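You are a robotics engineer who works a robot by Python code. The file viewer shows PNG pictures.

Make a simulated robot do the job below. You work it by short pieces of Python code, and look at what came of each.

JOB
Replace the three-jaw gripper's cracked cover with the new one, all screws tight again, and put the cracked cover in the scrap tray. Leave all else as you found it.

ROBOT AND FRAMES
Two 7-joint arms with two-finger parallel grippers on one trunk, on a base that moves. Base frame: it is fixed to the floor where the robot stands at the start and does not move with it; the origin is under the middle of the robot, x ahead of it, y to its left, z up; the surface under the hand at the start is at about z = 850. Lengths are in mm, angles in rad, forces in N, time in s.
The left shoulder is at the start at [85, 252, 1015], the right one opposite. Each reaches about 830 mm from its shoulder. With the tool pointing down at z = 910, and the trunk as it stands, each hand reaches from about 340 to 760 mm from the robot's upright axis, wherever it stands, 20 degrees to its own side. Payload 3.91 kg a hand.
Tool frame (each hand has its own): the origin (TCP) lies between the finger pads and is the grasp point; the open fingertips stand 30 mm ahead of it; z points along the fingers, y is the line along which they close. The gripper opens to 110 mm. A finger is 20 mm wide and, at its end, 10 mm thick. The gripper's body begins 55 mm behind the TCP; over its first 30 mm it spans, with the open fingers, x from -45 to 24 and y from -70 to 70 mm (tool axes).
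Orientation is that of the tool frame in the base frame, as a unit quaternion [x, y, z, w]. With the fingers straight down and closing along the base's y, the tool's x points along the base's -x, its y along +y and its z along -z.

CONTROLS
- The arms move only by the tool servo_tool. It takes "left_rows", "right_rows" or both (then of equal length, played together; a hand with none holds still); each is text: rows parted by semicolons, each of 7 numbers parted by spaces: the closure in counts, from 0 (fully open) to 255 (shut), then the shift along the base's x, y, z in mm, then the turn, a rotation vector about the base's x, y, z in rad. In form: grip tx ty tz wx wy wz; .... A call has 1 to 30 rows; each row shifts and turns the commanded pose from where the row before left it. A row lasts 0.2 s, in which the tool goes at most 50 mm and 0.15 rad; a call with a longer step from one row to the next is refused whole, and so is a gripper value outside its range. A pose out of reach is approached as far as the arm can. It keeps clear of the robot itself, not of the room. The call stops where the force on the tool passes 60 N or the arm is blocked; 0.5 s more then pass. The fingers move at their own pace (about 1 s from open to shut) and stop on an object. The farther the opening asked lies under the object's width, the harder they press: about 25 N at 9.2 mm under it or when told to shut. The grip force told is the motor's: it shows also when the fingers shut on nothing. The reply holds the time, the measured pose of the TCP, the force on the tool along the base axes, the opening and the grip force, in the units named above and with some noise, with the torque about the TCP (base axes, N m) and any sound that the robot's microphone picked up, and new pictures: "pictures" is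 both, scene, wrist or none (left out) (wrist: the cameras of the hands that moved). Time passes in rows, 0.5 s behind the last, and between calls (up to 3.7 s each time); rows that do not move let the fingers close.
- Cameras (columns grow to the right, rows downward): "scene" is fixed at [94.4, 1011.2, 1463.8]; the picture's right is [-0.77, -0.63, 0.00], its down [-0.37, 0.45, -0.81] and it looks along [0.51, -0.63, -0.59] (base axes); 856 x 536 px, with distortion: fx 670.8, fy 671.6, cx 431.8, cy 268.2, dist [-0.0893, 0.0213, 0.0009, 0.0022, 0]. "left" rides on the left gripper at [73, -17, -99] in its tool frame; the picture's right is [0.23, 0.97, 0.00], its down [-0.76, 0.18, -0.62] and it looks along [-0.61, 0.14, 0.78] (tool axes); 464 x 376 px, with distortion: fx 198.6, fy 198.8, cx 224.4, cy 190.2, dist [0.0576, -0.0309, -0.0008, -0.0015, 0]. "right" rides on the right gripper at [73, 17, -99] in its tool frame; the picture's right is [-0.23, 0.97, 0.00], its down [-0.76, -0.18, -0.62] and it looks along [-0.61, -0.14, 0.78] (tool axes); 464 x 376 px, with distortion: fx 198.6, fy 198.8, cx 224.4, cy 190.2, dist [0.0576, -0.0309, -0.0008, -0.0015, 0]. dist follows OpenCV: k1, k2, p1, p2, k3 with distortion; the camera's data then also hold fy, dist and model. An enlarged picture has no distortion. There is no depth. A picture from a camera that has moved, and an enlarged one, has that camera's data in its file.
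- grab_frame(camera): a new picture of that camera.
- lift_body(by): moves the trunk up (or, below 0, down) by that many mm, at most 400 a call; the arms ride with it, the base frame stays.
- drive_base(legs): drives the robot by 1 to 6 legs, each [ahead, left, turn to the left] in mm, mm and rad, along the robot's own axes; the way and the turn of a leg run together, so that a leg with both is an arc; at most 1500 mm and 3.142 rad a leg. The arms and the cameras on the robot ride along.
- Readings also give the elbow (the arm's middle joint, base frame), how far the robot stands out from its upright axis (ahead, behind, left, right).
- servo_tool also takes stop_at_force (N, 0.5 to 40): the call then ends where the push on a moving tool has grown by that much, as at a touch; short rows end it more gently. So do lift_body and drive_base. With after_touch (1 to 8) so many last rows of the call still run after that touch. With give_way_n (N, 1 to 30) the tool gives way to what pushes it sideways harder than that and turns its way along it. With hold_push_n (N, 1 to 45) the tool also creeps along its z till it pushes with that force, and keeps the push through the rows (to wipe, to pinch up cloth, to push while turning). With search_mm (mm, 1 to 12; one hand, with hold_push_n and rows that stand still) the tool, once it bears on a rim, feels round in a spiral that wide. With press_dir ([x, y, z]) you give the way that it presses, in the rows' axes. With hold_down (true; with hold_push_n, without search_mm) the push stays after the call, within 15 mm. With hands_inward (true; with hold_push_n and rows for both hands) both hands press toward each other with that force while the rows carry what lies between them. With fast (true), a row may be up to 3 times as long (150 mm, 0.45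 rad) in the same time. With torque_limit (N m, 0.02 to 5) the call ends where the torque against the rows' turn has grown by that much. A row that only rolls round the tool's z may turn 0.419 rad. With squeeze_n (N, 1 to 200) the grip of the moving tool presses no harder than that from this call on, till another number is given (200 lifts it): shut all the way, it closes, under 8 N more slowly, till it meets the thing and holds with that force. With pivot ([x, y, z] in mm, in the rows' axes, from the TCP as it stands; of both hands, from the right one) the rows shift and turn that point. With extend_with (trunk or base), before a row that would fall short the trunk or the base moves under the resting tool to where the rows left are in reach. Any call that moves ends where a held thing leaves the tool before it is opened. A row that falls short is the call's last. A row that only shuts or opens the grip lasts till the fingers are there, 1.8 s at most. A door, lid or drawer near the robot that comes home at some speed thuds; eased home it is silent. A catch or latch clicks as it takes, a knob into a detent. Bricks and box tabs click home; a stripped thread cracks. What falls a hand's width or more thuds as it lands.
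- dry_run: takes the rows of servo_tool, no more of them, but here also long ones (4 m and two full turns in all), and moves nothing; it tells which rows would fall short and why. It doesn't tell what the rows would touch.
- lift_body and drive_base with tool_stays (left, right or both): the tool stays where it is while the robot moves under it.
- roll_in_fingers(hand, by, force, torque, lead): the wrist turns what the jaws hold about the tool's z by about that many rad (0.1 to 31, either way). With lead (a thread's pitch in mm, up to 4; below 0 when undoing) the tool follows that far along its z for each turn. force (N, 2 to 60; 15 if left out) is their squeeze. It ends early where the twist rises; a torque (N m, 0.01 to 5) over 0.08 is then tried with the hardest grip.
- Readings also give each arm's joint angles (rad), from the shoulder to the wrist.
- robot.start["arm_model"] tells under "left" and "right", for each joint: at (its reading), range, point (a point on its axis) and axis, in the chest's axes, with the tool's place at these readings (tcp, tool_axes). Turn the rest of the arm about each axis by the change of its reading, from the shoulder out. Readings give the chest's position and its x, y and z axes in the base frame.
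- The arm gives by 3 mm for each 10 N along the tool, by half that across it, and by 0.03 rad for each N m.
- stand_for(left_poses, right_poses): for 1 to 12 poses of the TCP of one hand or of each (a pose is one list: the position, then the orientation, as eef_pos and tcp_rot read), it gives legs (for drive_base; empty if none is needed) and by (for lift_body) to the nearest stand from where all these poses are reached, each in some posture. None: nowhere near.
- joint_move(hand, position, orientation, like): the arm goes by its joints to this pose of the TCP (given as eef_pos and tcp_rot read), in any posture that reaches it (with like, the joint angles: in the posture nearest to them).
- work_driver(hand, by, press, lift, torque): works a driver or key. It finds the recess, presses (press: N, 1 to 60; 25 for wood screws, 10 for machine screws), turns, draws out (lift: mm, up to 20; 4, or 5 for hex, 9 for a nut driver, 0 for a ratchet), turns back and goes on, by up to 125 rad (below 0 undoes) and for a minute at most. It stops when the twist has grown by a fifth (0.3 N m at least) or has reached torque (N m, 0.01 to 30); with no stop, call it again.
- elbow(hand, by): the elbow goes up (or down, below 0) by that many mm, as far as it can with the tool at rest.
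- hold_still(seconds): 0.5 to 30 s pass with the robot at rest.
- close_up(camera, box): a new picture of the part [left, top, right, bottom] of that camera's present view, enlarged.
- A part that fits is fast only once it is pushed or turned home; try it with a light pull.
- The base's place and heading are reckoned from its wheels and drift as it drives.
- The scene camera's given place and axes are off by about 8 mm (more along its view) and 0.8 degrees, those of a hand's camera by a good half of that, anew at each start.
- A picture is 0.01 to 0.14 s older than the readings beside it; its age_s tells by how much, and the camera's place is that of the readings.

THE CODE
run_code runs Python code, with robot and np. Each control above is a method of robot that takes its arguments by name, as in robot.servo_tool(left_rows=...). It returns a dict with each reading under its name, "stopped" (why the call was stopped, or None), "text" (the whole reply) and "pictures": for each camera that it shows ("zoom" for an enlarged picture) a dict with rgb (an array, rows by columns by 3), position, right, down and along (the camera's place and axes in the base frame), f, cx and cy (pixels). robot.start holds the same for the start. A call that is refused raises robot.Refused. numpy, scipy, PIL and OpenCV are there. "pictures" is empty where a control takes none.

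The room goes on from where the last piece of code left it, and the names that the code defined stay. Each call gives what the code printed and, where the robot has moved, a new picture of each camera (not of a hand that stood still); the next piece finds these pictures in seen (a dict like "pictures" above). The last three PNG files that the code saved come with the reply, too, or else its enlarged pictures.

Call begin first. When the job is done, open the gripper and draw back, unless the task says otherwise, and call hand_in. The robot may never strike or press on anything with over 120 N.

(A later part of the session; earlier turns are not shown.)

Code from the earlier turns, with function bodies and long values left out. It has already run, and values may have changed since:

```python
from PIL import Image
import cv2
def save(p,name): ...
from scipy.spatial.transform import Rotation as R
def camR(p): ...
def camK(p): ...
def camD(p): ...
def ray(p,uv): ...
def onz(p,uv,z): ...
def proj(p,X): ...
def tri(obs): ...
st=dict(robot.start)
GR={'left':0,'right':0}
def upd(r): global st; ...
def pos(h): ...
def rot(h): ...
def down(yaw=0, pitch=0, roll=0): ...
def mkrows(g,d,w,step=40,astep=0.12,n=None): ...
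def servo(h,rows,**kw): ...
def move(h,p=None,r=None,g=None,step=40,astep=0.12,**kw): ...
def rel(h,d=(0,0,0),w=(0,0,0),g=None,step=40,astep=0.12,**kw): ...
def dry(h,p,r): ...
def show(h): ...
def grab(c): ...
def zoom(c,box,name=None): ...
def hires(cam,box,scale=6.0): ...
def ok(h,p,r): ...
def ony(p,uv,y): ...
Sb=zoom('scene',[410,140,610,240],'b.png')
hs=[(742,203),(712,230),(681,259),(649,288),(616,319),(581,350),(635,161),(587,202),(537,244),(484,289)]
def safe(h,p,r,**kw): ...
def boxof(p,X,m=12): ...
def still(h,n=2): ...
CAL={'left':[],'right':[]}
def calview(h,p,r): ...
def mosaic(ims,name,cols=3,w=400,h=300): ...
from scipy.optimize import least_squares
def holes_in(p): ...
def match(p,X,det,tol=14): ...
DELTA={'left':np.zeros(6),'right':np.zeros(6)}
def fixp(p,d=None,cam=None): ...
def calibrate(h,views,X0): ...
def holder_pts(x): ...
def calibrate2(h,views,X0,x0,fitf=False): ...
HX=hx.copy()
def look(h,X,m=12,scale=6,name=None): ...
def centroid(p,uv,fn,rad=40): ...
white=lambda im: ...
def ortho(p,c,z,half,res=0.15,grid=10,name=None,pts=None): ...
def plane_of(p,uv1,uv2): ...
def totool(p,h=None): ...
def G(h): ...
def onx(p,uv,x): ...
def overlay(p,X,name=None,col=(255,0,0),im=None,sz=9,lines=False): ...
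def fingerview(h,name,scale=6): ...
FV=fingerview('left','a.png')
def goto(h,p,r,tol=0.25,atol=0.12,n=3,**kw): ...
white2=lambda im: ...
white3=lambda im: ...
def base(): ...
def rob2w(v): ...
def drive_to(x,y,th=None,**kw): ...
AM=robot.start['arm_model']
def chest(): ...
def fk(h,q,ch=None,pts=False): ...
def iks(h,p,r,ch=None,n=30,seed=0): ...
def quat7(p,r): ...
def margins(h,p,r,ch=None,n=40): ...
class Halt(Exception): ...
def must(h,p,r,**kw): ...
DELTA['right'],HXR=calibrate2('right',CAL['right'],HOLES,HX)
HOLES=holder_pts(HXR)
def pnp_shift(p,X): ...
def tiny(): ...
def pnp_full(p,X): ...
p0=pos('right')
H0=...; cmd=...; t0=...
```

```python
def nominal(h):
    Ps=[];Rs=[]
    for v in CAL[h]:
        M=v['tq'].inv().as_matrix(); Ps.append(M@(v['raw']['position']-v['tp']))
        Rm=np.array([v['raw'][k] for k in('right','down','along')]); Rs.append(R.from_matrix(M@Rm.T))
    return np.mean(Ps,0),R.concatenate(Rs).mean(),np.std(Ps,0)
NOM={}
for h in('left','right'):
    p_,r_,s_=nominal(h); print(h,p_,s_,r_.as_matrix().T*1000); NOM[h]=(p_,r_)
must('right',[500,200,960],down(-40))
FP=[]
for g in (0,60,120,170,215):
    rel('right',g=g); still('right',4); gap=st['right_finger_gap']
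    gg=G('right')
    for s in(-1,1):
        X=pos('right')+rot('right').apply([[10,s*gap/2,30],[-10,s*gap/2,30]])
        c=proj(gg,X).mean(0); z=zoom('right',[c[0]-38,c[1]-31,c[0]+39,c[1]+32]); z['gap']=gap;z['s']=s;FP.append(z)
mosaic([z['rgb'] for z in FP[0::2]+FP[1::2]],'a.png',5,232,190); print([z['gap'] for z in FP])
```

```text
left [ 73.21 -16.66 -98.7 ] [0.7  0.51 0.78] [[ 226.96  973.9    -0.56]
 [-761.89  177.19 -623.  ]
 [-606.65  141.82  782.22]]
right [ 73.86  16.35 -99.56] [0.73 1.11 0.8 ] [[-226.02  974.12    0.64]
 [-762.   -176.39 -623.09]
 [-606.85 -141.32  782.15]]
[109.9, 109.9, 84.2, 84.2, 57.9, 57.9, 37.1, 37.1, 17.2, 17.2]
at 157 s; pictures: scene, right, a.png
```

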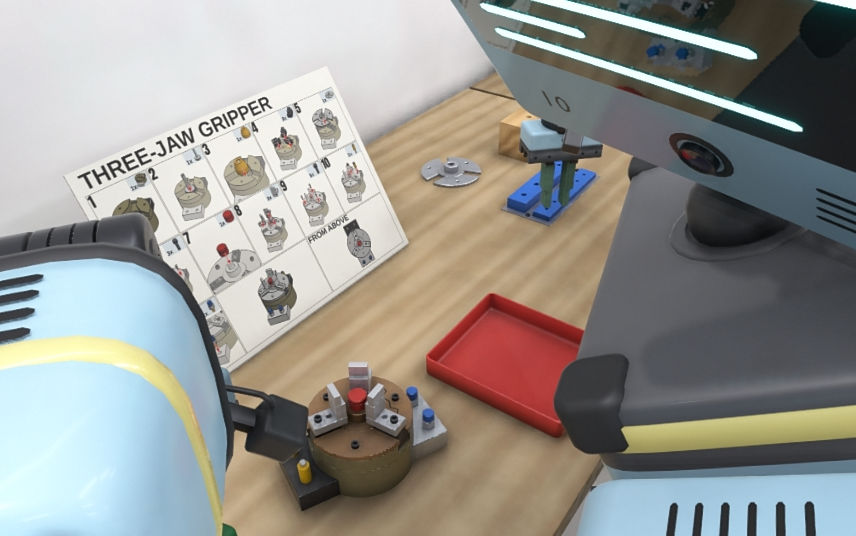

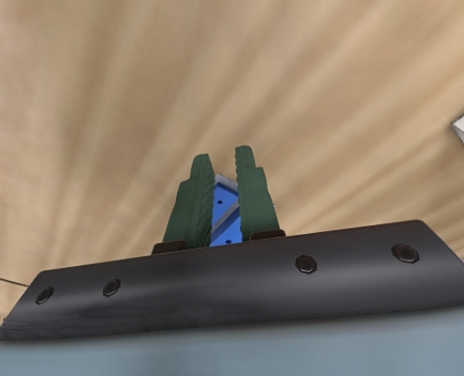

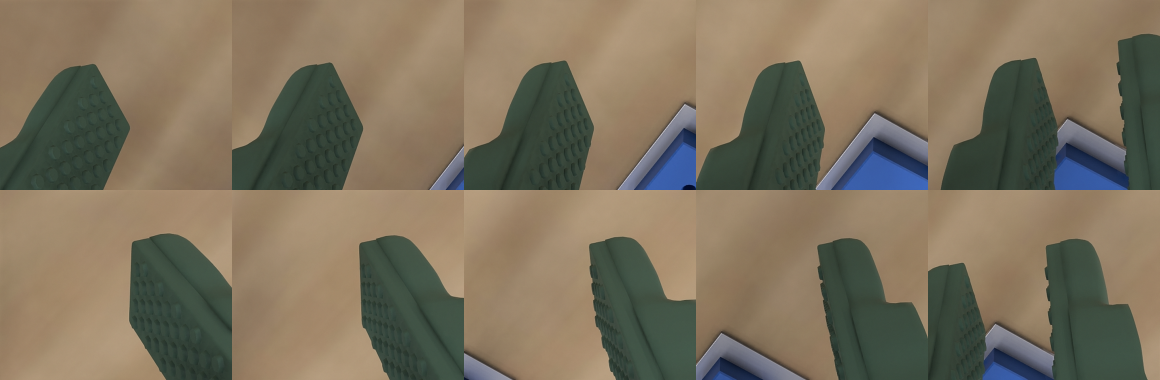

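```python
def corner(z,uv,dirn,rad=14):
    im=cv2.GaussianBlur(z['rgb'].astype(np.float32),(0,0),0.7); s=im[...,1]-im[...,0]
    up=cv2.resize(s,None,fx=4,fy=4,interpolation=cv2.INTER_LINEAR); ys,xs=np.nonzero(up>-3)
    P=np.c_[xs,ys]/4-0.375; P=P[np.linalg.norm(P-uv,axis=1)<rad]; sc=P@np.array(dirn); return P[sc>sc.max()-0.3].mean(0)
near={0:(94,65),2:(330-232,63),4:(566-464,61),6:(800-696,60),8:(1035-928,58),1:(133,242-190),3:(360-232,244-190),5:(590-464,244-190),7:(819-696,245-190),9:(1046-928,246-190)}
far={0:(129,128),2:(363-232,128),4:(594-464,128),1:(130,321-190),3:(363-232,324-190)}
FO=[];ims=[]
for i,z in enumerate(FP):
    im=z['rgb'].copy()
    for D,x in((near,1),(far,-1)):
        if i in D:
            dirn={(1,-1):(0.45,-0.9),(1,1):(-0.75,-0.65),(-1,-1):(1,0.0),(-1,1):(-0.96,0.27)}[(x,z['s'])]
            c=corner(z,np.array(D[i])*2.,dirn); FO.append((z,x,c)); cv2.drawMarker(im,tuple(int(round(v)) for v in c),(255,0,0),0,9)
    ims.append(im)
mosaic(ims[0::2]+ims[1::2],'a.png',5,232,190)
def nomcam(h):
    s=1 if h=='left' else -1
    al=np.array([-0.6068,0.1416*s,0.7822]);al/=np.linalg.norm(al); rt=np.cross(al,[0,0,1]);rt/=np.linalg.norm(rt)
    if rt[1]<0: rt=-rt
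    return np.array([73.,-17*s,-99]),np.array([rt,np.cross(al,rt),al])
print(nomcam('right'))
def camT(h,d):
    p,M=nomcam(h); return p+d[:3],M@R.from_rotvec(d[3:6]).as_matrix().T
def toolpose(v,h):
    p,M=nomcam(h); raw=v['raw']; Rm=np.array([raw[k] for k in('right','down','along')])
    Rt=R.from_matrix(Rm.T@M); Rt=R.concatenate([Rt,v['tq']]).mean()
    return (v['tp']+raw['position']-Rt.apply(p))/2,Rt
def withpose(v,h,tp,Rt,d=None):
    p,M=camT(h,CT[h] if d is None else d); q=dict(v); q['position']=tp+Rt.apply(p); q['right'],q['down'],q['along']=M@Rt.as_matrix().T; return q
I3=R.identity(); CT={}
def calibrate3(h,views,x0,FO,w0=None):
    X0=holder_pts(x0); obs=[match(fixp(v),X0,holes_in(v)) for v in views]; nv=len(views); TP=[toolpose(v,h) for v in views]
    def res(x):
        d=x[:6];X=holder_pts(x[6:13]);w,s,zt=x[13:16];E=x[16:].reshape(nv,6);out=[]
        for v,o,e,(tp,Rt) in zip(views,obs,E,TP):
            q=withpose(v,h,tp+e[:3],R.from_rotvec(e[3:])*Rt,d);ids=list(o); out.append(((proj(q,X[ids])-np.array([o[i][:2] for i in ids]))/0.5).ravel())
        out.append((E/np.array([.5,.5,.5,.001,.001,.001])).ravel()); out.append(d/np.array([5,5,5,.01,.01,.01]))
        out.append([(zt-30)/0.5,(w-9.5)/1,(s-.7)/1] if w0 is None else (x[13:16]-w0)/0.05)
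        for z,xs,c in FO:
            q=withpose(z,h,np.zeros(3),I3,d); out.append((proj(q,[xs*w,z['s']*(z['gap']/2+s),zt])[0]-c)/1.0)
        return np.concatenate(out)
    s=least_squares(res,np.r_[np.zeros(6),x0,9.5,.7,30,np.zeros(6*nv)],x_scale='jac'); x=s.x; sd=np.sqrt(np.diag(np.linalg.inv(s.jac.T@s.jac)))
    print(x[:3],np.degrees(x[3:6]),'sd',sd[:3],np.degrees(sd[3:6]),'cost',2*s.cost,len(s.fun)); print('holder',x[6:13],sd[6:9],'finger',x[13:16],sd[13:16]); print('finger res',s.fun[len(s.fun)-2*len(FO):])
    E=x[16:].reshape(nv,6); print('E rms',np.sqrt((E**2).mean(0))*[1,1,1,57,57,57])
    return x[:6],x[6:13],x[13:16]
CT['right'],HXR,FW=calibrate3('right',CAL['right'],HXR,FO)
```

```text
(array([ 73.,  17., -99.]), array([[-0.23,  0.97,  0.  ],
       [-0.76, -0.18, -0.62],
       [-0.61, -0.14,  0.78]]))
[-3.72 -1.05  8.91] [ 0.15  0.14 -0.39] sd [0.18 0.18 0.45] [0.06 0.06 0.05] cost 94.73006184984229 333
holder [560.02  42.01 861.11   0.06  47.99   2.55   9.86] [0.16 0.16 0.47] finger [ 9.69  0.85 29.9 ] [0.04 0.06 0.44]
finger res [-0.74 -0.75  0.44  1.2  -0.55  0.34  0.17  2.96 -1.16 -0.51 -0.61  0.7   0.41  0.14  1.01 -5.55  0.71 -0.7   0.45  0.35 -1.02  0.53  0.38 -0.22 -0.32  0.37
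  0.3   0.06  0.2   0.49]
E rms [0.4  0.34 0.32 0.01 0.01 0.04]
at 157 s; pictures: a.png
```

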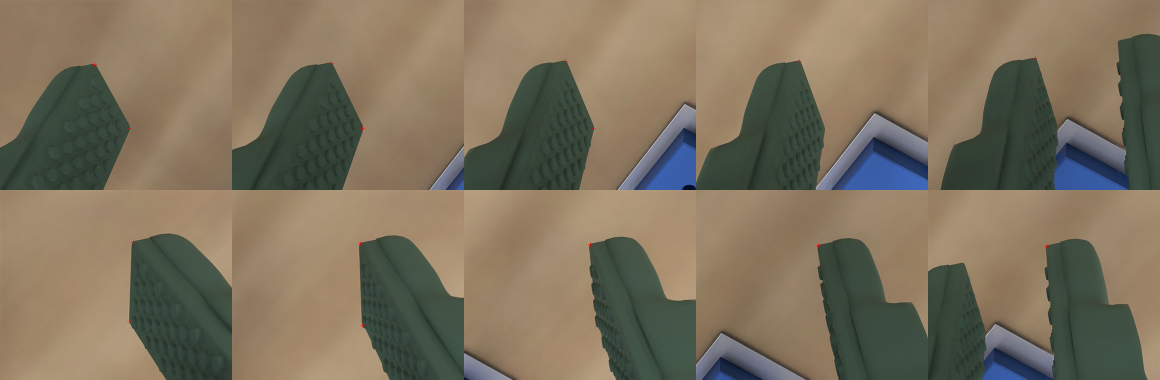

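```python
zl=dict(FV);zl['gap']=45.4;zl['s']=-1; zr=dict(zl);zr['s']=1
FOL=[(zl,1,corner(zl,np.array([114,70.]),(0.75,-0.65),8)),(zr,1,corner(zr,np.array([511,155.]),(-0.45,-0.9),8)),(zr,-1,corner(zr,np.array([457,285.]),(-1,0),8))]
CT['left'],HXL,_=calibrate3('left',CAL['left'],HX,FOL,FW)
HOLES=holder_pts(HXR)
def G(h):
    g=grab(h); g['cam']=h; g['raw']={k:np.array(g[k]) for k in('position','right','down','along')}; g['tq']=rot(h); g['tp']=pos(h)
    tp,tq=toolpose(g,h); g=withpose(g,h,tp,tq); g['tp']=tp; g['tq']=tq; return g
def look(h,X,m=12,scale=6,name=None):
    g=G(h); H=hires(h,boxof(g,X,m),scale); H=withpose(H,h,g['tp'],g['tq']); H['tp']=g['tp'];H['tq']=g['tq']
    if name: save(H,name)
    return H
def totool(p): return withpose(p,p['cam'],np.zeros(3),I3)
AC=np.array([464,682,915.])
def ring(c,r,z,n=12): return np.array([[c[0]+r*np.cos(t),c[1]+r*np.sin(t),z] for t in np.linspace(0,2*np.pi,n+1)])
must('right',[500,400,1030],down(-20))
must('right',[464,682,1020],down(0)); still('right'); show('right')
AV=[look('right',np.r_[ring(AC,62,910),ring(AC,25,960)],10,5,'a.png')]
```

```text
[ 0.66 -2.46  5.03] [ 0.16 -0.09  0.16] sd [0.28 0.29 0.27] [0.07 0.08 0.16] cost 32.27755055239359 273
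holder [565.68  52.41 861.18   0.07  47.95   2.49   9.69] [0.2  0.19 0.34] finger [ 9.69  0.84 29.9 ] [0.04 0.04 0.05]
finger res [-0.35 -0.1   0.34  0.12  0.14 -0.19]
E rms [0.3  0.2  0.37 0.01 0.01 0.03]
right pos [ 460.5  682.6 1020.2] rot err vs down [0.11 0.11 0.23] F [0.5, -0.2, 0.4] T [0.0, -0.02, 0.01] gap 17.2 gf 0.0 q [2.22, 0.192, -1.431, 1.723, -1.405, 1.71, -1.295]
at 161 s; pictures: scene, right, a.png
```

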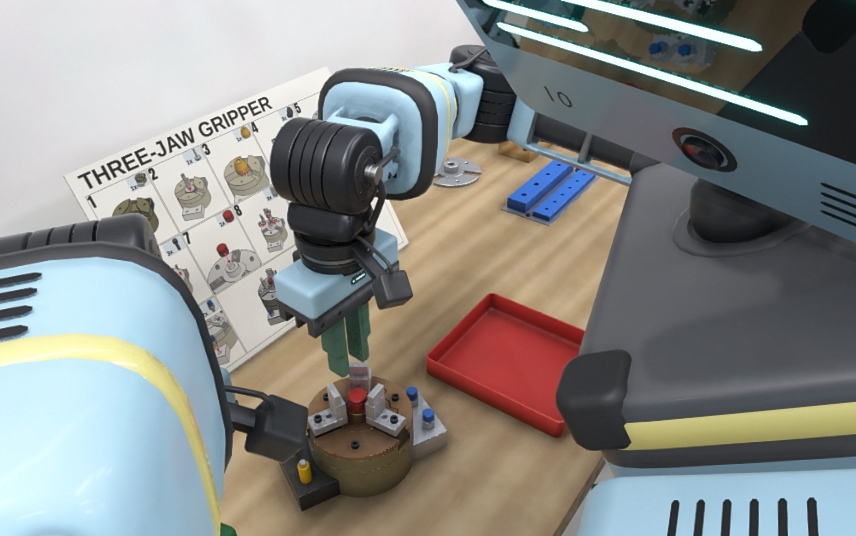

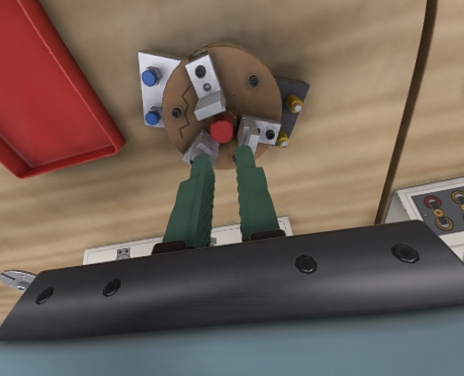

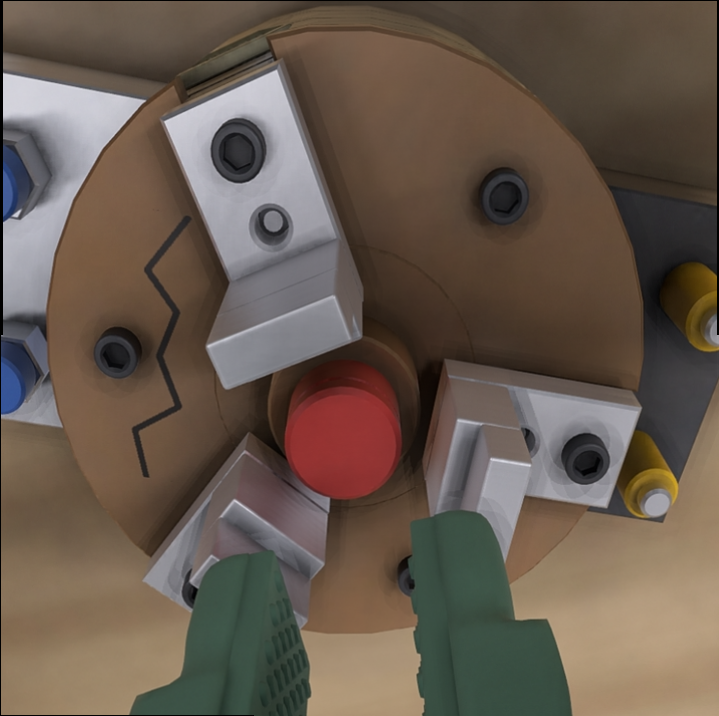

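```python
AV=[]
GR['right']=0
for i,(p,r) in enumerate([([490,682,1015],down(0,15)),([464,682,1015],down(-60)),([464,682,1015],down(-120)),([464,682,1015],down(-180))]):
    must('right',p,r); still('right'); 
    AV.append(look('right',np.r_[ring(AC,62,910),ring(AC,25,960)],8,5,'v%d.png'%i))
save(AV[0],'a.png');save(AV[1],'b.png');save(AV[3],'c.png')
```

```text
at 170 s; pictures: scene, right, a.png, b.png, c.png
```

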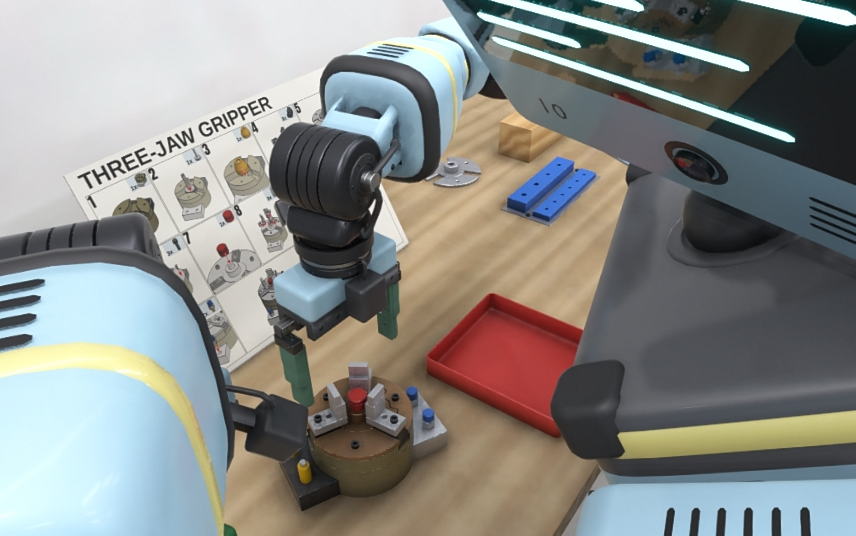

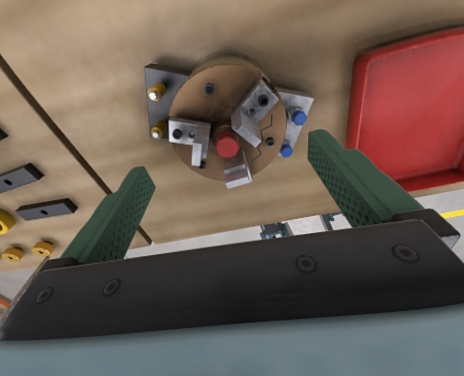

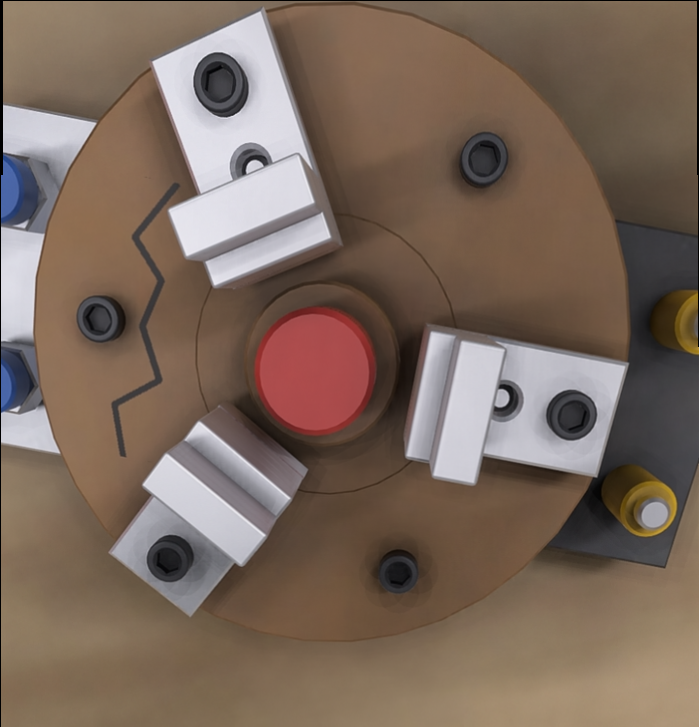

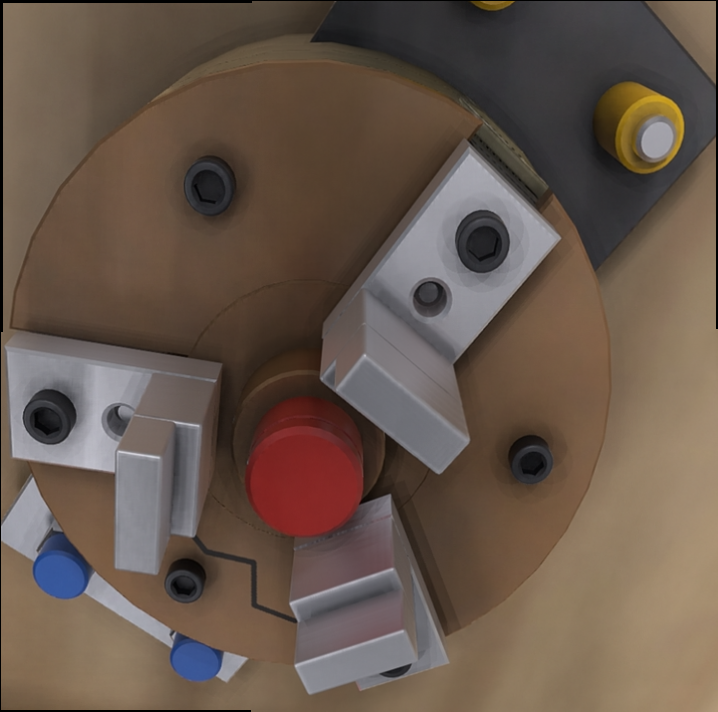

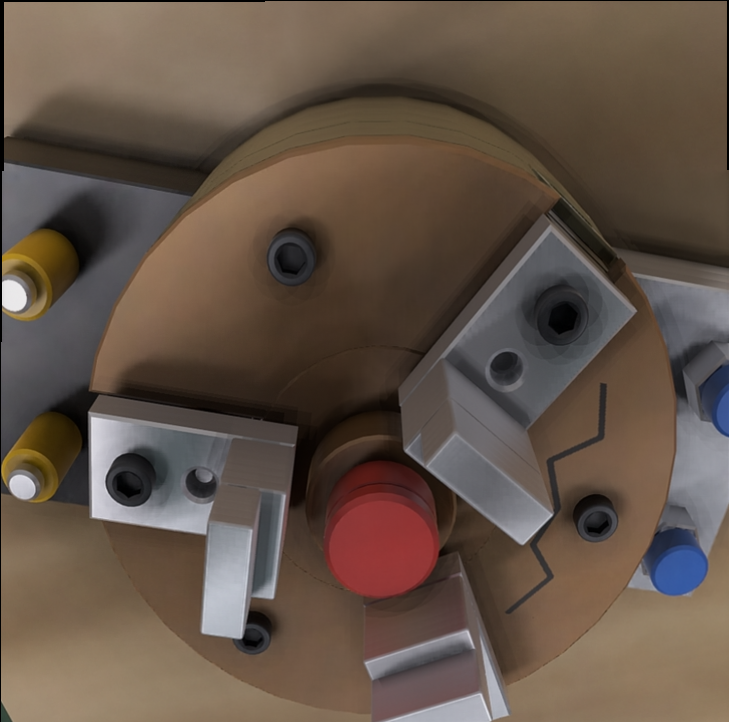

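```python
OB={'sA':{0:(219,81),1:(47,419)},'sB':{0:(573,415),1:(483,243),3:(128,482)},'sC':{0:(168,560),3:(563,318)},
'c1':{0:(99,319),1:(184,583),3:(598,520)},'c2':{0:(484,158),1:(209,186),3:(252,636)},'c3':{0:(399,573),1:(531,462),3:(290,259)},'cap':{0:(315,371),1:(304,483),3:(382,546)},
'Ao1':{0:(151,63),1:(13,458)},'Ao2':{0:(265,8),1:(6,347)},'Bo1':{0:(628,364),1:(469,147),3:(90,517)},'Bo2':{0:(598,475),1:(560,238),3:(89,413)},'Co1':{0:(191,615),3:(551,222)},'Co2':{0:(109,551),3:(635,310)},
'At1':{0:(168,209),1:(115,570)},'At2':{0:(302,153),1:(117,452)},'At3':{0:(317,204),1:(160,456)},'At4':{0:(187,261),1:(155,573)},
'Bt1':{0:(505,346),1:(366,356),3:(201,634)},'Bt2':{0:(474,485),1:(468,440),3:(210,520)},'Bt3':{0:(433,479),1:(441,473),3:(251,525)},'Bt4':{0:(463,340),1:(337,390),3:(242,638)},
'Ct1':{0:(241,567),1:(417,658),3:(457,433)},'Ct2':{0:(143,487),1:(310,694),3:(553,512)},'Ct3':{0:(170,453),1:(296,665),3:(527,544)},'Ct4':{0:(266,535),1:(404,630),3:(430,466)},
'k1':{0:(178,185),3:(507,612)},'k2':{0:(123,456),3:(603,384)},'k3':{0:(114,405),3:(601,437)},'k4':{0:(160,380),3:(550,460)}}
PT={}
for k,o in OB.items():
    PT[k],e=tri([(AV[i],uv) for i,uv in o.items()])
C0=np.mean([PT[k] for k in('c1','c2','c3')],0); print(C0)
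for k,X in PT.items():
    d=X-C0; print(k,X,'r %.2f ang %.2f'%(np.hypot(d[0],d[1]),np.degrees(np.arctan2(d[1],d[0]))), np.round(tri([(AV[i],uv) for i,uv in OB[k].items()])[1],2))
```

```text
[454.81 680.97 920.56]
sA [410.11 674.86 936.18] r 45.12 ang -172.22 [0.05 0.05]
sB [471.8  722.97 935.78] r 45.30 ang 67.98 [0.17 0.15 0.09]
sC [482.65 645.38 935.89] r 45.18 ang -51.97 [0.21 0.21]
c1 [438.69 640.68 920.05] r 43.40 ang -111.81 [0.36 0.04 0.35]
c2 [428.19 715.02 920.62] r 43.22 ang 128.02 [0.27 0.06 0.27]
c3 [497.55 687.22 921.01] r 43.20 ang 8.31 [0.21 0.15 0.1 ]
cap [454.82 680.94 945.63] r 0.03 ang -68.29 [0.29 0.1  0.2 ]
Ao1 [404.59 664.39 932.94] r 52.89 ang -161.73 [0.08 0.08]
Ao2 [401.75 684.05 933.54] r 53.15 ang 176.68 [0.04 0.04]
Bo1 [465.6  733.87 931.67] r 53.99 ang 78.47 [0.22 0.08 0.17]
Bo2 [483.76 726.56 931.89] r 54.01 ang 57.58 [0.35 0.11 0.25]
Co1 [495.56 645.16 930.04] r 54.25 ang -41.31 [0.29 0.29]
Co2 [479.74 633.07 930.67] r 54.00 ang -62.51 [0.11 0.11]
At1 [428.88 667.89 967.43] r 29.04 ang -153.24 [0.01 0.01]
At2 [426.4  687.49 968.47] r 29.14 ang 167.08 [0.07 0.07]
At3 [432.43 688.06 967.01] r 23.48 ang 162.43 [0.23 0.23]
At4 [435.23 668.5  966.18] r 23.22 ang -147.50 [0.39 0.39]
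Bt1 [456.21 710.31 966.62] r 29.37 ang 87.28 [0.32 0.25 0.09]
Bt2 [474.35 703.02 965.75] r 29.47 ang 48.45 [0.27 0.2  0.11]
Bt3 [472.29 697.19 965.86] r 23.85 ang 42.87 [0.16 0.15 0.04]
Bt4 [453.93 704.47 966.14] r 23.52 ang 92.14 [0.29 0.09 0.27]
Ct1 [479.64 665.11 965.91] r 29.47 ang -32.58 [0.3  0.28 0.38]
Ct2 [464.58 653.07 965.91] r 29.56 ang -70.71 [0.24 0.15 0.13]
Ct3 [460.51 658.04 965.85] r 23.63 ang -76.04 [0.75 0.08 0.76]
Ct4 [475.65 669.86 965.85] r 23.62 ang -28.07 [0.41 0.1  0.5 ]
k1 [420.18 660.92 917.2 ] r 40.02 ang -149.93 [0.31 0.31]
k2 [464.12 637.16 917.48] r 44.79 ang -78.01 [0.2 0.2]
k3 [454.33 638.33 917.71] r 42.64 ang -90.65 [0.21 0.21]
k4 [451.7  648.32 917.06] r 32.80 ang -95.45 [0.34 0.34]
at 170 s; pictures: none, as the robot has not moved
```

```python
JANG={'A':120,'B':0,'C':-120}
def loc(P,ang,r,t,z):
    a=np.radians(P[2]+ang); return np.array([P[0]+r*np.cos(a)-t*np.sin(a),P[1]+r*np.sin(a)+t*np.cos(a),z])
def model(x):
    P=x[:3]; rs,zs,rc,zc,zcap,ro,w,zo,r1,r2,zt,zk=x[3:15]; M={}
    for j,an in JANG.items():
        M['s'+j]=loc(P,an,rs,0,zs); M[j+'o1']=loc(P,an,ro,w,zo); M[j+'o2']=loc(P,an,ro,-w,zo)
        M[j+'t1']=loc(P,an,r2,w,zt);M[j+'t2']=loc(P,an,r2,-w,zt);M[j+'t3']=loc(P,an,r1,-w,zt);M[j+'t4']=loc(P,an,r1,w,zt)
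    M['c1']=loc(P,180,rc,0,zc);M['c2']=loc(P,60,rc,0,zc);M['c3']=loc(P,-60,rc,0,zc);M['cap']=loc(P,0,0,0,zcap)
    for i in range(4): M['k%d'%(i+1)]=np.r_[x[15+2*i:17+2*i],zk]
    return M
vs=[0,1,3]
def res(x):
    M=model(x);E=x[23:].reshape(3,6);out=[]
    Q={i:withpose(AV[i],'right',AV[i]['tp']+e[:3],R.from_rotvec(e[3:])*AV[i]['tq']) for i,e in zip(vs,E)}
    for k,o in OB.items():
        for i,uv in o.items(): out.append((proj(Q[i],M[k])[0]-uv)/1.0)
    out.append((E/np.array([.5,.5,.5,.001,.001,.001])).ravel()); return np.concatenate(out)
x0=np.r_[454.8,681,68,45.2,936,43.3,920.8,945.6,53,10,931,21.5,27.5,966,917,np.ravel([PT['k%d'%i][:2] for i in(1,2,3,4)]),np.zeros(18)]
s=least_squares(res,x0,x_scale='jac',loss='soft_l1'); MX=s.x; print(dict(zip('x y th rs zs rc zc zcap ro w zo r1 r2 zt zk'.split(),np.round(MX,2).tolist()))); print(np.sqrt(np.mean(s.fun**2)),MX[23:].reshape(3,6)[:,:3])
MD=model(MX); AP=MX[:3].copy()
Sa=hires('scene',[290,352,432,441],6); save(Sa,'a.png')
```

```text
{'x': 454.97, 'y': 680.91, 'th': 68.07, 'rs': 45.26, 'zs': 935.82, 'rc': 43.25, 'zc': 920.53, 'zcap': 945.7, 'ro': 52.96, 'w': 9.77, 'zo': 931.36, 'r1': 21.45, 'r2': 27.8, 'zt': 966.0, 'zk': 917.57}
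1.1273265330268074 [[-0.05 -0.27  0.13]
 [ 0.05  0.06  0.12]
 [-0.    0.19 -0.28]]
at 170 s; pictures: a.png
```

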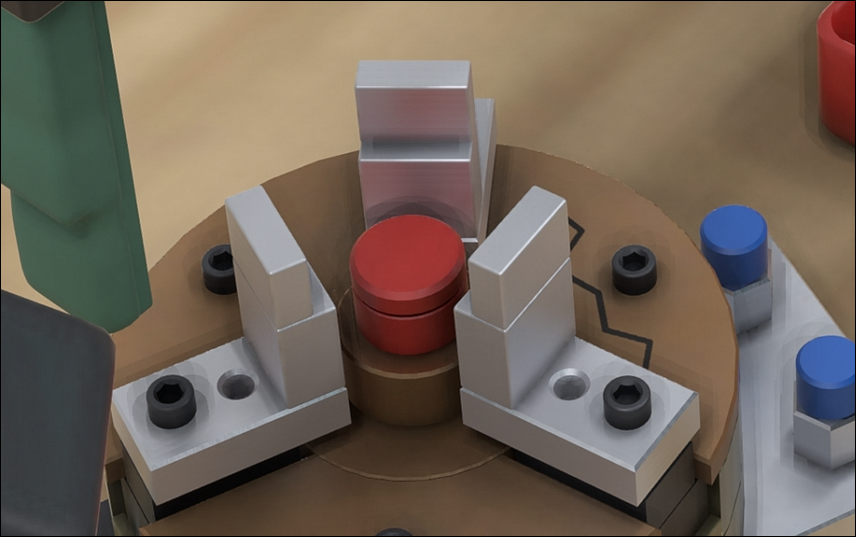

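```python
so={'sB':(171,390),'sA':(627,391),'c1':(634,260),'cap':(408,253),'Bt1':(272,270),'Bt2':(226,200),'Bt3':(261,185),'Bt4':(307,258),'At1':(568,197),'At2':(502,273),'At3':(470,259),'At4':(534,185),'Ct3':(472,87),'Ct4':(357,87),'Ct1':(360,61),'Ct2':(470,61),'Bo1':(150,473),'Ao2':(640,472),'Ao1':(699,392)}
def scenefix(p,d):
    q=dict(p); raw=p.get('raw',p); M=np.array([raw[k] for k in('right','down','along')]); q['position']=raw['position']+d[:3]; q['right'],q['down'],q['along']=M@R.from_rotvec(d[3:]).as_matrix().T; return q
def res(d):
    q=scenefix(Sa,d); qb=scenefix(Sb,d)
    return np.r_[np.concatenate([proj(q,MD[k])[0]-uv for k,uv in so.items()]),(proj(qb,HOLES)-np.array(hs)).ravel()*0.3,d[:3]/10,d[3:]/0.02]
s=least_squares(res,np.zeros(6),loss='soft_l1'); SD=s.x; print(SD[:3],np.degrees(SD[3:]),s.fun)
SaF=scenefix(Sa,SD)
def heightof(p,xy,uv):
    zs=np.arange(880,980,0.05); U=proj(p,np.c_[np.tile(xy[:2],(len(zs),1)),zs]); e=np.linalg.norm(U-uv,axis=1); return zs[e.argmin()].round(2),e.min().round(1)
print('jaw base bottom',heightof(SaF,MD['Bo1'],(156,505)),heightof(SaF,MD['Ao2'],(637,505)))
im=SaF['rgb'].copy()
for r,z,col in [(55,916,(255,0,0)),(55,912,(255,0,0)),(12.5,916,(0,255,0)),(12.5,930,(0,255,0)),(9,945.7,(0,255,255)),(9,931,(0,255,255)),(23,916,(255,255,0))]:
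    overlay(SaF,ring(AP,r,z,60),im=im,col=col,lines=True)
for k in('c1','sA','sB'):
    overlay(SaF,ring(MD[k],4.25,MD[k][2]-5,20),im=im,col=(255,255,0),lines=True)
Image.fromarray(im).save('a.png')
```

```text
[-2.24 -6.7  -2.06] [ 0.68 -0.09 -0.69] [ 0.25  5.43  1.79  4.97  1.91  4.22  0.6   4.01 -0.74  2.77  0.52 -1.85  0.18 -0.49 -0.53  0.57 -1.35  1.34 -0.76 -0.05 -0.09 -0.31  1.7  -0.35 -4.37 -1.26
 -0.59 -1.29  0.33 -0.85  0.75 -0.83  2.96 -3.61 -3.51 -1.93 -0.74  0.69 -0.15 -0.25 -0.16 -0.05 -0.15 -0.18 -0.16 -0.03 -0.18 -0.18  0.05 -0.02 -0.31  0.21
 -0.18  0.06 -0.16  0.21  0.01  0.11 -0.22 -0.67 -0.21  0.59 -0.08 -0.6 ]
jaw base bottom (np.float64(922.3), np.float64(3.0)) (np.float64(922.35), np.float64(1.6))
at 170 s; pictures: a.png
```

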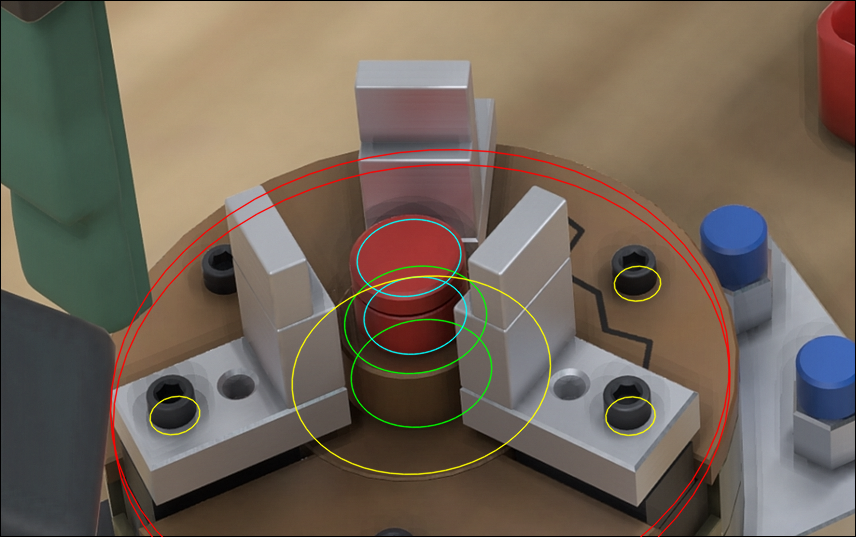

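```python
must('right',[464,640,1030],down(-90)); must('right',[470,520,1030],down(0)); must('right',[450,500,1000],down(50,-25)); show('right')
must('left',[380,850,1115],down(0)); must('left',[455,700,1115],down(-30)); still('left'); show('left'); print(st['left_elbow'])
tipw=pos('left')+rot('left').apply([0,0,113])
KL=look('left',[tipw],20,6,'a.png')
still('right'); KR=look('right',[tipw,pos('left')],25,6,'b.png')
```

```text
Traceback (most recent call last):
  File "code45", line 2, in <module>
    must('right',[464,640,1030],down(-90)); must('right',[470,520,1030],down(0)); must('right',[450,500,1000],down(50,-25)); show('right')
                                                                                  ~~~~^^^^^^^^^^^^^^^^^^^^^^^^^^^^^^^^^^^^^
  File "code35", line 5, in must
    if not t.startswith('every'): raise Halt(t)
                                  ^^^^^^^^^^^^^
Halt: right hand would fall short: row 4 (row 4: joint 4 at its end (1 is at the shoulder); short by 5.0 mm and 0.087 rad; the last pose is in reach with the trunk moved by -100.0 mm; with extend_with the robot looks for a place from which the rows are in reach)
at 177 s; pictures: scene, right
```

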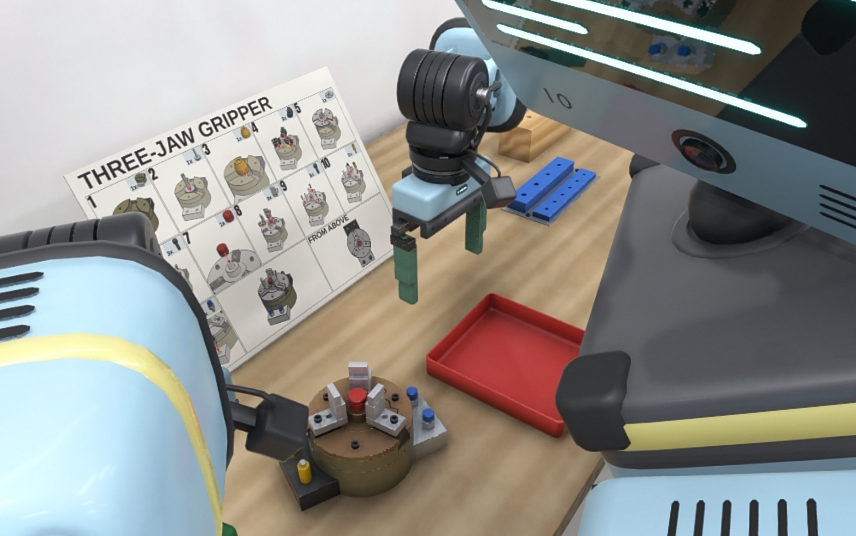

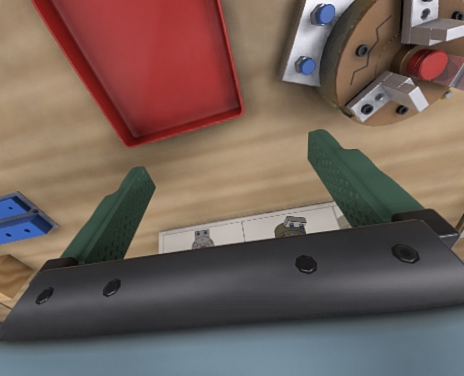

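```python
for p,r in [([490,520,965],down(55,-20)),([490,520,965],down(45,-15)),([490,520,965],down(30,-10))]:
    if ok('right',p,r): must('right',p,r); VIEWR=(p,r); break
show('right')
must('left',[380,850,1115],down(0)); must('left',[455,700,1115],down(-30)); still('left'); show('left'); print(st['left_elbow'])
tipw=pos('left')+rot('left').apply([0,0,113])
KL=look('left',[tipw],20,6,'a.png')
still('right'); KR=look('right',[tipw,pos('left')],25,6,'b.png')
```

```text
right pos [490.  520.1 963. ] rot err vs down [  9.09 -18.67  54.32] F [-0.7, -0.1, 0.5] T [0.02, -0.03, -0.03] gap 109.6 gf 0.1 q [2.044, 0.869, -1.407, 2.356, -1.752, 1.452, -2.314]
Traceback (most recent call last):
  File "code46", line 5, in <module>
    must('left',[380,850,1115],down(0)); must('left',[455,700,1115],down(-30)); still('left'); show('left'); print(st['left_elbow'])
                                         ~~~~^^^^^^^^^^^^^^^^^^^^^^^^^^^^^^^^^
  File "code35", line 5, in must
    if not t.startswith('every'): raise Halt(t)
                                  ^^^^^^^^^^^^^
Halt: left hand would fall short: row 2 (row 2: joint 2 at its end (1 is at the shoulder); short by 85.0 mm and 0.279 rad; another posture of the arm reaches the last pose; with extend_with the robot looks for a place from which the rows are in reach)
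at 180 s; pictures: scene, right, left
```

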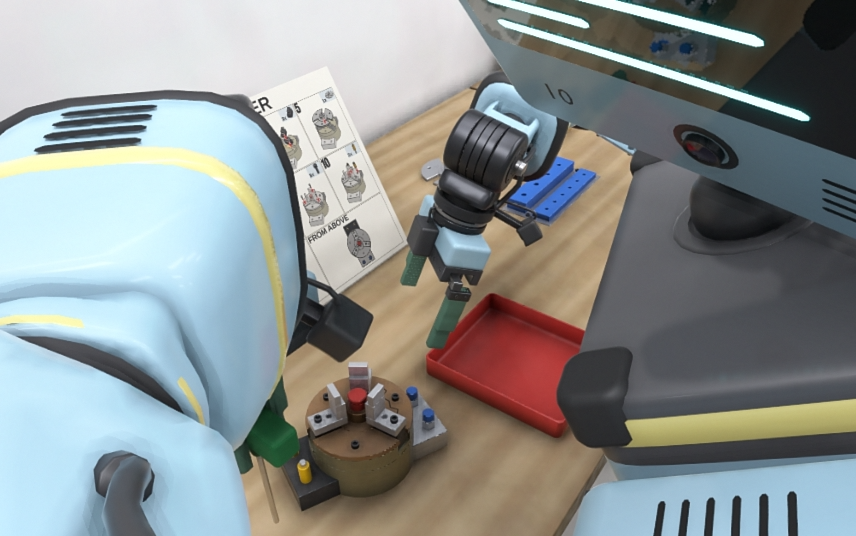

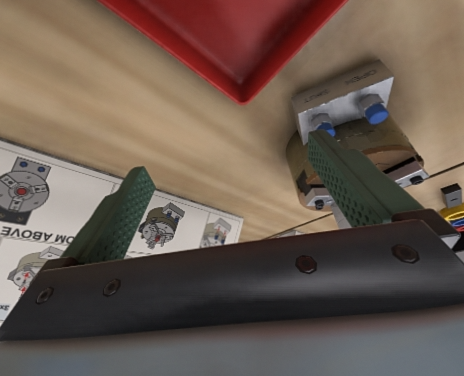

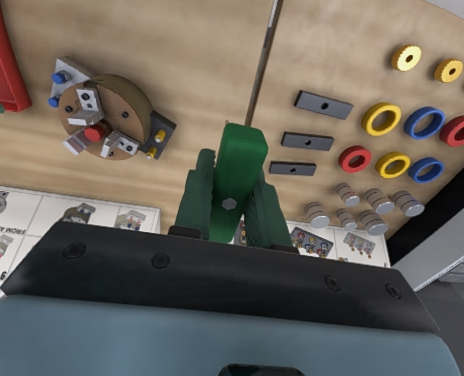

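```python
show('left'); print(st['left_elbow'])
for p in ([455,690,1050],[455,690,1110],[380,850,1115]):
    print(p); S=iks('left',np.array(p,float),down(0),None,50); S=[q for q in S if q[5]<0]; S.sort(key=lambda q:q[0])
    for q in S[::2]: print('  ',q,fk('left',q,None,True)[2][3])
```

```text
left pos [ 378.9  849.3 1114.1] rot err vs down [0.34 0.   0.23] F [0.6, -0.8, -0.6] T [0.01, 0.0, 0.01] gap 21.6 gf 25.2 q [-0.061, 2.426, 0.974, 2.032, 2.272, -1.431, 0.74]
[135.9, 1039.4, 1328.0]
[455, 690, 1050]
   [ 2.06  0.25 -1.17  1.81  1.66 -1.96  1.27] [ 342.83  951.59 1120.54]
   [ 2.27  0.31 -1.4   1.81  1.81 -1.74  1.23] [ 327.86  964.81 1180.11]
   [ 2.58  0.31 -1.76  1.81  2.04 -1.44  1.12] [ 298.5   954.79 1265.69]
   [ 2.8   0.24 -2.01  1.81  2.23 -1.25  1.  ] [ 273.77  926.49 1320.56]
[455, 690, 1110]
   [ 2.21  0.23 -1.15  1.71  1.78 -2.    1.26] [ 341.31  944.53 1167.46]
   [ 2.26  0.25 -1.21  1.71  1.82 -1.94  1.24] [ 335.96  949.13 1181.86]
   [ 2.51  0.31 -1.52  1.71  2.01 -1.69  1.15] [ 305.82  955.87 1251.7 ]
   [ 2.88  0.24 -1.96  1.71  2.34 -1.37  0.93] [ 255.09  921.36 1342.17]
[380, 850, 1115]
   [-0.71  2.33  1.77  2.03  2.01 -1.86  1.  ] [ 201.11 1081.04 1205.5 ]
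   [-0.01  2.46  0.9   2.03  2.31 -1.39  0.69] [ 130.86 1028.6  1341.07]
   [ 0.11  2.54  0.74  2.03  2.41 -1.29  0.59] [ 118.87 1001.71 1368.77]
   [ 2.26  0.78 -1.15  2.03  1.95 -1.99  1.06] [ 221.56 1078.31 1170.64]
   [ 2.3   0.79 -1.21  2.03  1.97 -1.96  1.05] [ 216.52 1079.57 1179.07]
at 180 s; pictures: none, as the robot has not moved
```

```python
def ik_near(h,p,r,q0):
    rg=np.array(AM[h]['range']); q0=np.array(q0,float)
    def f(q):
        X,Rt=fk(h,q); return np.r_[(X-p)/10,10*R.from_matrix(Rt@r.as_matrix().T).as_rotvec(),0.05*(q-q0)]
    return least_squares(f,np.clip(q0,rg[:,0]+.01,rg[:,1]-.01),bounds=(rg[:,0],rg[:,1])).x
pT=np.array([380,900,1130.]); qT=ik_near('left',pT,down(0),[2.4,0.8,-1.4,2.0,2.05,-1.8,1.0]); print(qT)
q0=ik_near('left',pT,down(0),st['left_joint angles'])
for t in np.linspace(0,1,7):
    X,Rt,P=fk('left',q0+(qT-q0)*t,None,True); print(X,X+Rt@[0,0,115],P[3])
```

```text
[ 2.46  0.91 -1.38  1.96  2.   -1.92  0.85]
[ 380.  900. 1130.] [ 380.  900. 1015.] [ 114.83 1057.87 1313.95]
[ 322.56 1006.95 1155.97] [ 334.45 1003.84 1041.63] [   8.21 1083.34 1287.  ]
[ 277.41 1058.51 1135.39] [ 298.99 1039.33 1024.07] [ -48.36 1104.95 1214.95]
[ 280.68 1056.   1098.84] [ 305.29 1017.77  993.22] [ -37.64 1123.68 1138.58]
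[ 319.86 1012.24 1083.79] [336.88 964.57 980.54] [  27.87 1134.42 1100.23]
[ 359.69  950.35 1098.34] [364.75 914.25 989.27] [ 111.97 1128.01 1123.44]
[ 380.  900. 1130.] [ 380.  900. 1015.] [ 172.45 1096.09 1202.71]
at 180 s; pictures: none, as the robot has not moved
```

```python
must('left',[380,900,1130],down(0))
r=upd(robot.joint_move(hand='left',position=[380,900,1130],orientation=[0,1,0,0],like=[float(v) for v in qT])); show('left'); print(st['left_elbow'])
must('right',[480,490,1000],down(45,-20))
must('left',[455,700,1110],down(0)); still('left'); show('left'); print(st['left_elbow'])
tipw=pos('left')+rot('left').apply([0,0,113])
KL=look('left',[tipw],20,6,'a.png')
```

```text
Traceback (most recent call last):
  File "code49", line 3, in <module>
    r=upd(robot.joint_move(hand='left',position=[380,900,1130],orientation=[0,1,0,0],like=[float(v) for v in qT])); show('left'); print(st['left_elbow'])
          ~~~~~~~~~~~~~~~~^^^^^^^^^^^^^^^^^^^^^^^^^^^^^^^^^^^^^^^^^^^^^^^^^^^^^^^^^^^^^^^^^^^^^^^^^^^^^^^^^^^^^^^
Refused: it found no way there; nothing moved
at 181 s; pictures: scene, left
```

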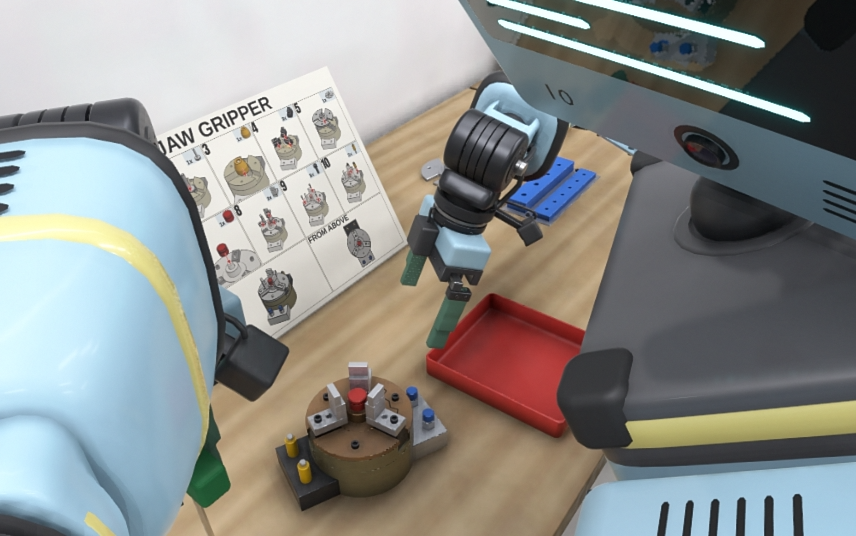

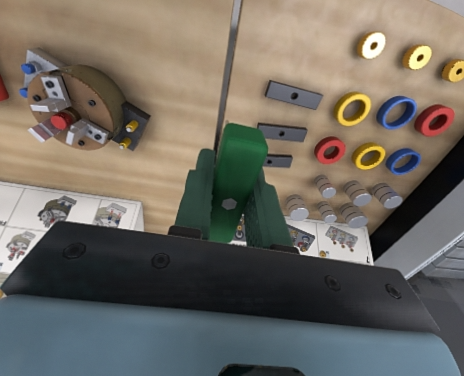

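```python
must('left',[320,1050,1100],down(0)); show('left'); print(st['left_elbow'])
for pT in ([340,1000,1100],[380,900,1100],[420,850,1100]):
    qT=ik_near('left',np.array(pT,float),down(0),[2.2,1.0,-1.3,2.0,2.0,-1.8,1.0]); print(qT)
    try:
        r=upd(robot.joint_move(hand='left',position=pT,orientation=[0,1,0,0],like=[float(v) for v in qT])); show('left'); print(st['left_elbow']); break
    except robot.Refused as e: print(e)
```

```text
left pos [ 320.5 1047.7 1100.4] rot err vs down [-0.11 -0.34  0.11] F [-0.3, 0.9, -0.5] T [0.05, 0.01, 0.0] gap 21.6 gf 24.7 q [0.086, 1.92, 0.775, 1.937, 1.993, -1.742, 0.311]
[24.4, 1113.4, 1221.5]
[ 2.29  1.19 -1.25  1.99  1.88 -2.01  0.58]
it found no way there; nothing moved
[ 2.31  0.92 -1.28  2.01  1.93 -1.93  0.88]
it found no way there; nothing moved
[ 2.33  0.74 -1.32  1.91  1.9  -1.89  0.95]
it found no way there; nothing moved
at 182 s; pictures: scene, left
```

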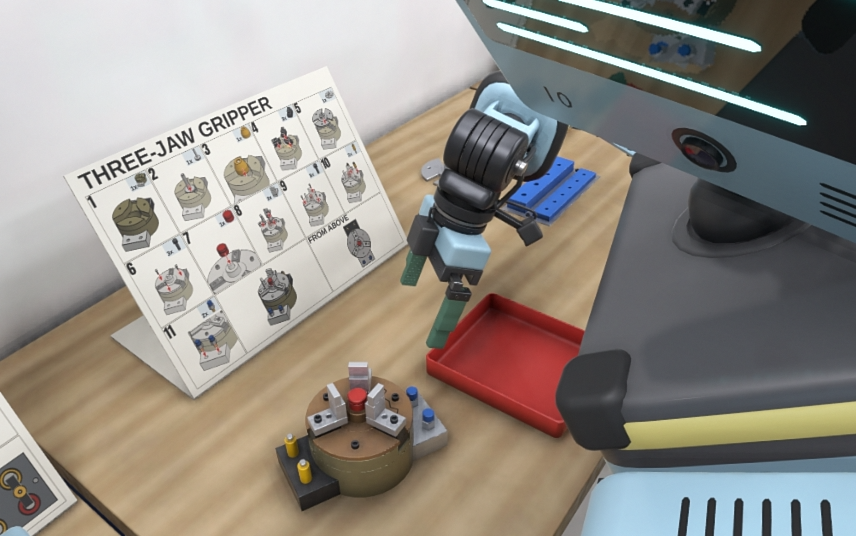

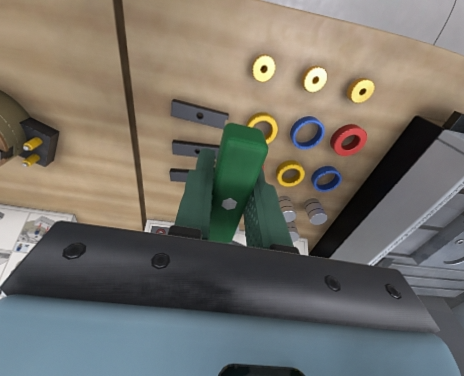

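```python
q0=np.array(st['left_joint angles'])
qT=ik_near('left',np.array([400,860,1120.]),down(0),[2.55,0.8,-1.55,2.0,2.05,-1.7,1.0])
W=[]
for t in np.linspace(0,1,7)[1:]:
    q=q0+(qT-q0)*t; q[3]+=0.12*np.sin(np.pi*t); X,Rt,P=fk('left',q,None,True); W.append((X,R.from_matrix(Rt),q)); print(q,X,X+Rt@[0,0,115],P[3])
for X,Rq,q in W:
    if (X+Rq.apply([0,0,115]))[2]<965 or X[1]>1120: print('too low/far'); break
    try:
        r=upd(robot.joint_move(hand='left',position=X.tolist(),orientation=Rq.as_quat().tolist(),like=q.tolist())); print(st['left_joint angles'],pos('left'))
        if r['stopped']: break
    except robot.Refused as e: print(e); break
```

```text
[ 0.5   1.73  0.39  2.    2.   -1.75  0.41] [ 281.2  1064.19 1078.35] [ 288.66 1049.66  964.51] [ -24.39 1119.99 1175.63]
[ 0.91  1.55 -0.    2.04  2.01 -1.76  0.5 ] [ 282.09 1042.03 1050.73] [ 295.22 1009.32  941.27] [ -23.98 1126.61 1115.51]
[ 1.33  1.36 -0.39  2.06  2.01 -1.76  0.6 ] [ 313.65  994.19 1041.63] [326.14 948.01 937.05] [  23.71 1131.36 1076.45]
[ 1.74  1.18 -0.78  2.04  2.02 -1.77  0.7 ] [ 352.24  936.14 1056.21] [358.   888.88 951.53] [  96.37 1128.5  1082.49]
[ 2.16  0.99 -1.17  2.    2.03 -1.78  0.79] [ 381.91  885.34 1084.49] [381.54 853.91 973.87] [ 162.08 1111.06 1138.89]
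[ 2.57  0.8  -1.55  1.94  2.03 -1.79  0.89] [ 400.  860. 1120.] [ 400.  860. 1005.] [ 192.16 1074.05 1230.89]
too low/far
at 182 s; pictures: none, as the robot has not moved
```

```python
W=[]
for t in np.linspace(0,1,7)[1:]:
    q=q0+(qT-q0)*t; q[3]+=0.1*np.sin(np.pi*t); best=None
    for dq in sorted(np.arange(-.5,.5,.02),key=abs):
        qq=q.copy();qq[2]+=dq; X,Rt=fk('left',qq)
        if (X+Rt@[0,0,115])[2]>=995: break
    W.append((X,R.from_matrix(Rt),qq)); print(qq,X,X+Rt@[0,0,115])
for X,Rq,q in W:
    if (X+Rq.apply([0,0,115]))[2]<985 or X[1]>1120: print('too low/far'); break
    try:
        r=upd(robot.joint_move(hand='left',position=X.tolist(),orientation=Rq.as_quat().tolist(),like=q.tolist())); print(st['left_joint angles'],pos('left'))
        if r['stopped']: break
    except robot.Refused as e: print(e); break
```

```text
[ 0.5   1.73  0.49  1.99  2.   -1.75  0.41] [ 287.78 1063.23 1109.66] [ 306.14 1051.48  996.74]
[ 0.91  1.55  0.18  2.02  2.01 -1.76  0.5 ] [ 288.02 1048.97 1106.28] [ 320.65 1021.38  999.51]
[ 1.33  1.36 -0.19  2.04  2.01 -1.76  0.6 ] [ 317.79 1007.86 1101.84] [ 352.39  964.57 1001.07]
[ 1.74  1.18 -0.64  2.02  2.02 -1.77  0.7 ] [ 357.06  944.98 1098.76] [378.43 896.14 996.87]
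[ 2.16  0.99 -1.09  1.99  2.03 -1.78  0.79] [ 385.17  885.56 1109.5 ] [ 393.31  851.18 1000.07]
[ 2.57  0.8  -1.55  1.94  2.03 -1.79  0.89] [ 400.  860. 1120.] [ 400.  860. 1005.]
[0.496, 1.742, 0.482, 1.99, 2.002, -1.744, 0.408] [ 288.4 1063.1 1109. ]
[0.73, 1.555, 0.351, 2.028, 2.009, -1.744, 0.499] [ 288.2 1049.  1105. ]
[1.374, 1.44, -0.312, 2.047, 2.04, -1.674, 0.555] [ 316.5 1009.3 1101.2]
[1.81, 1.227, -0.782, 2.033, 2.033, -1.695, 0.656] [ 358.   944.8 1099. ]
[2.171, 1.005, -1.14, 1.993, 2.028, -1.744, 0.777] [ 385.2  885.  1108.6]
[2.505, 0.801, -1.487, 1.943, 2.005, -1.819, 0.906] [ 399.8  859.2 1120.9]
at 192 s; pictures: scene, left
```

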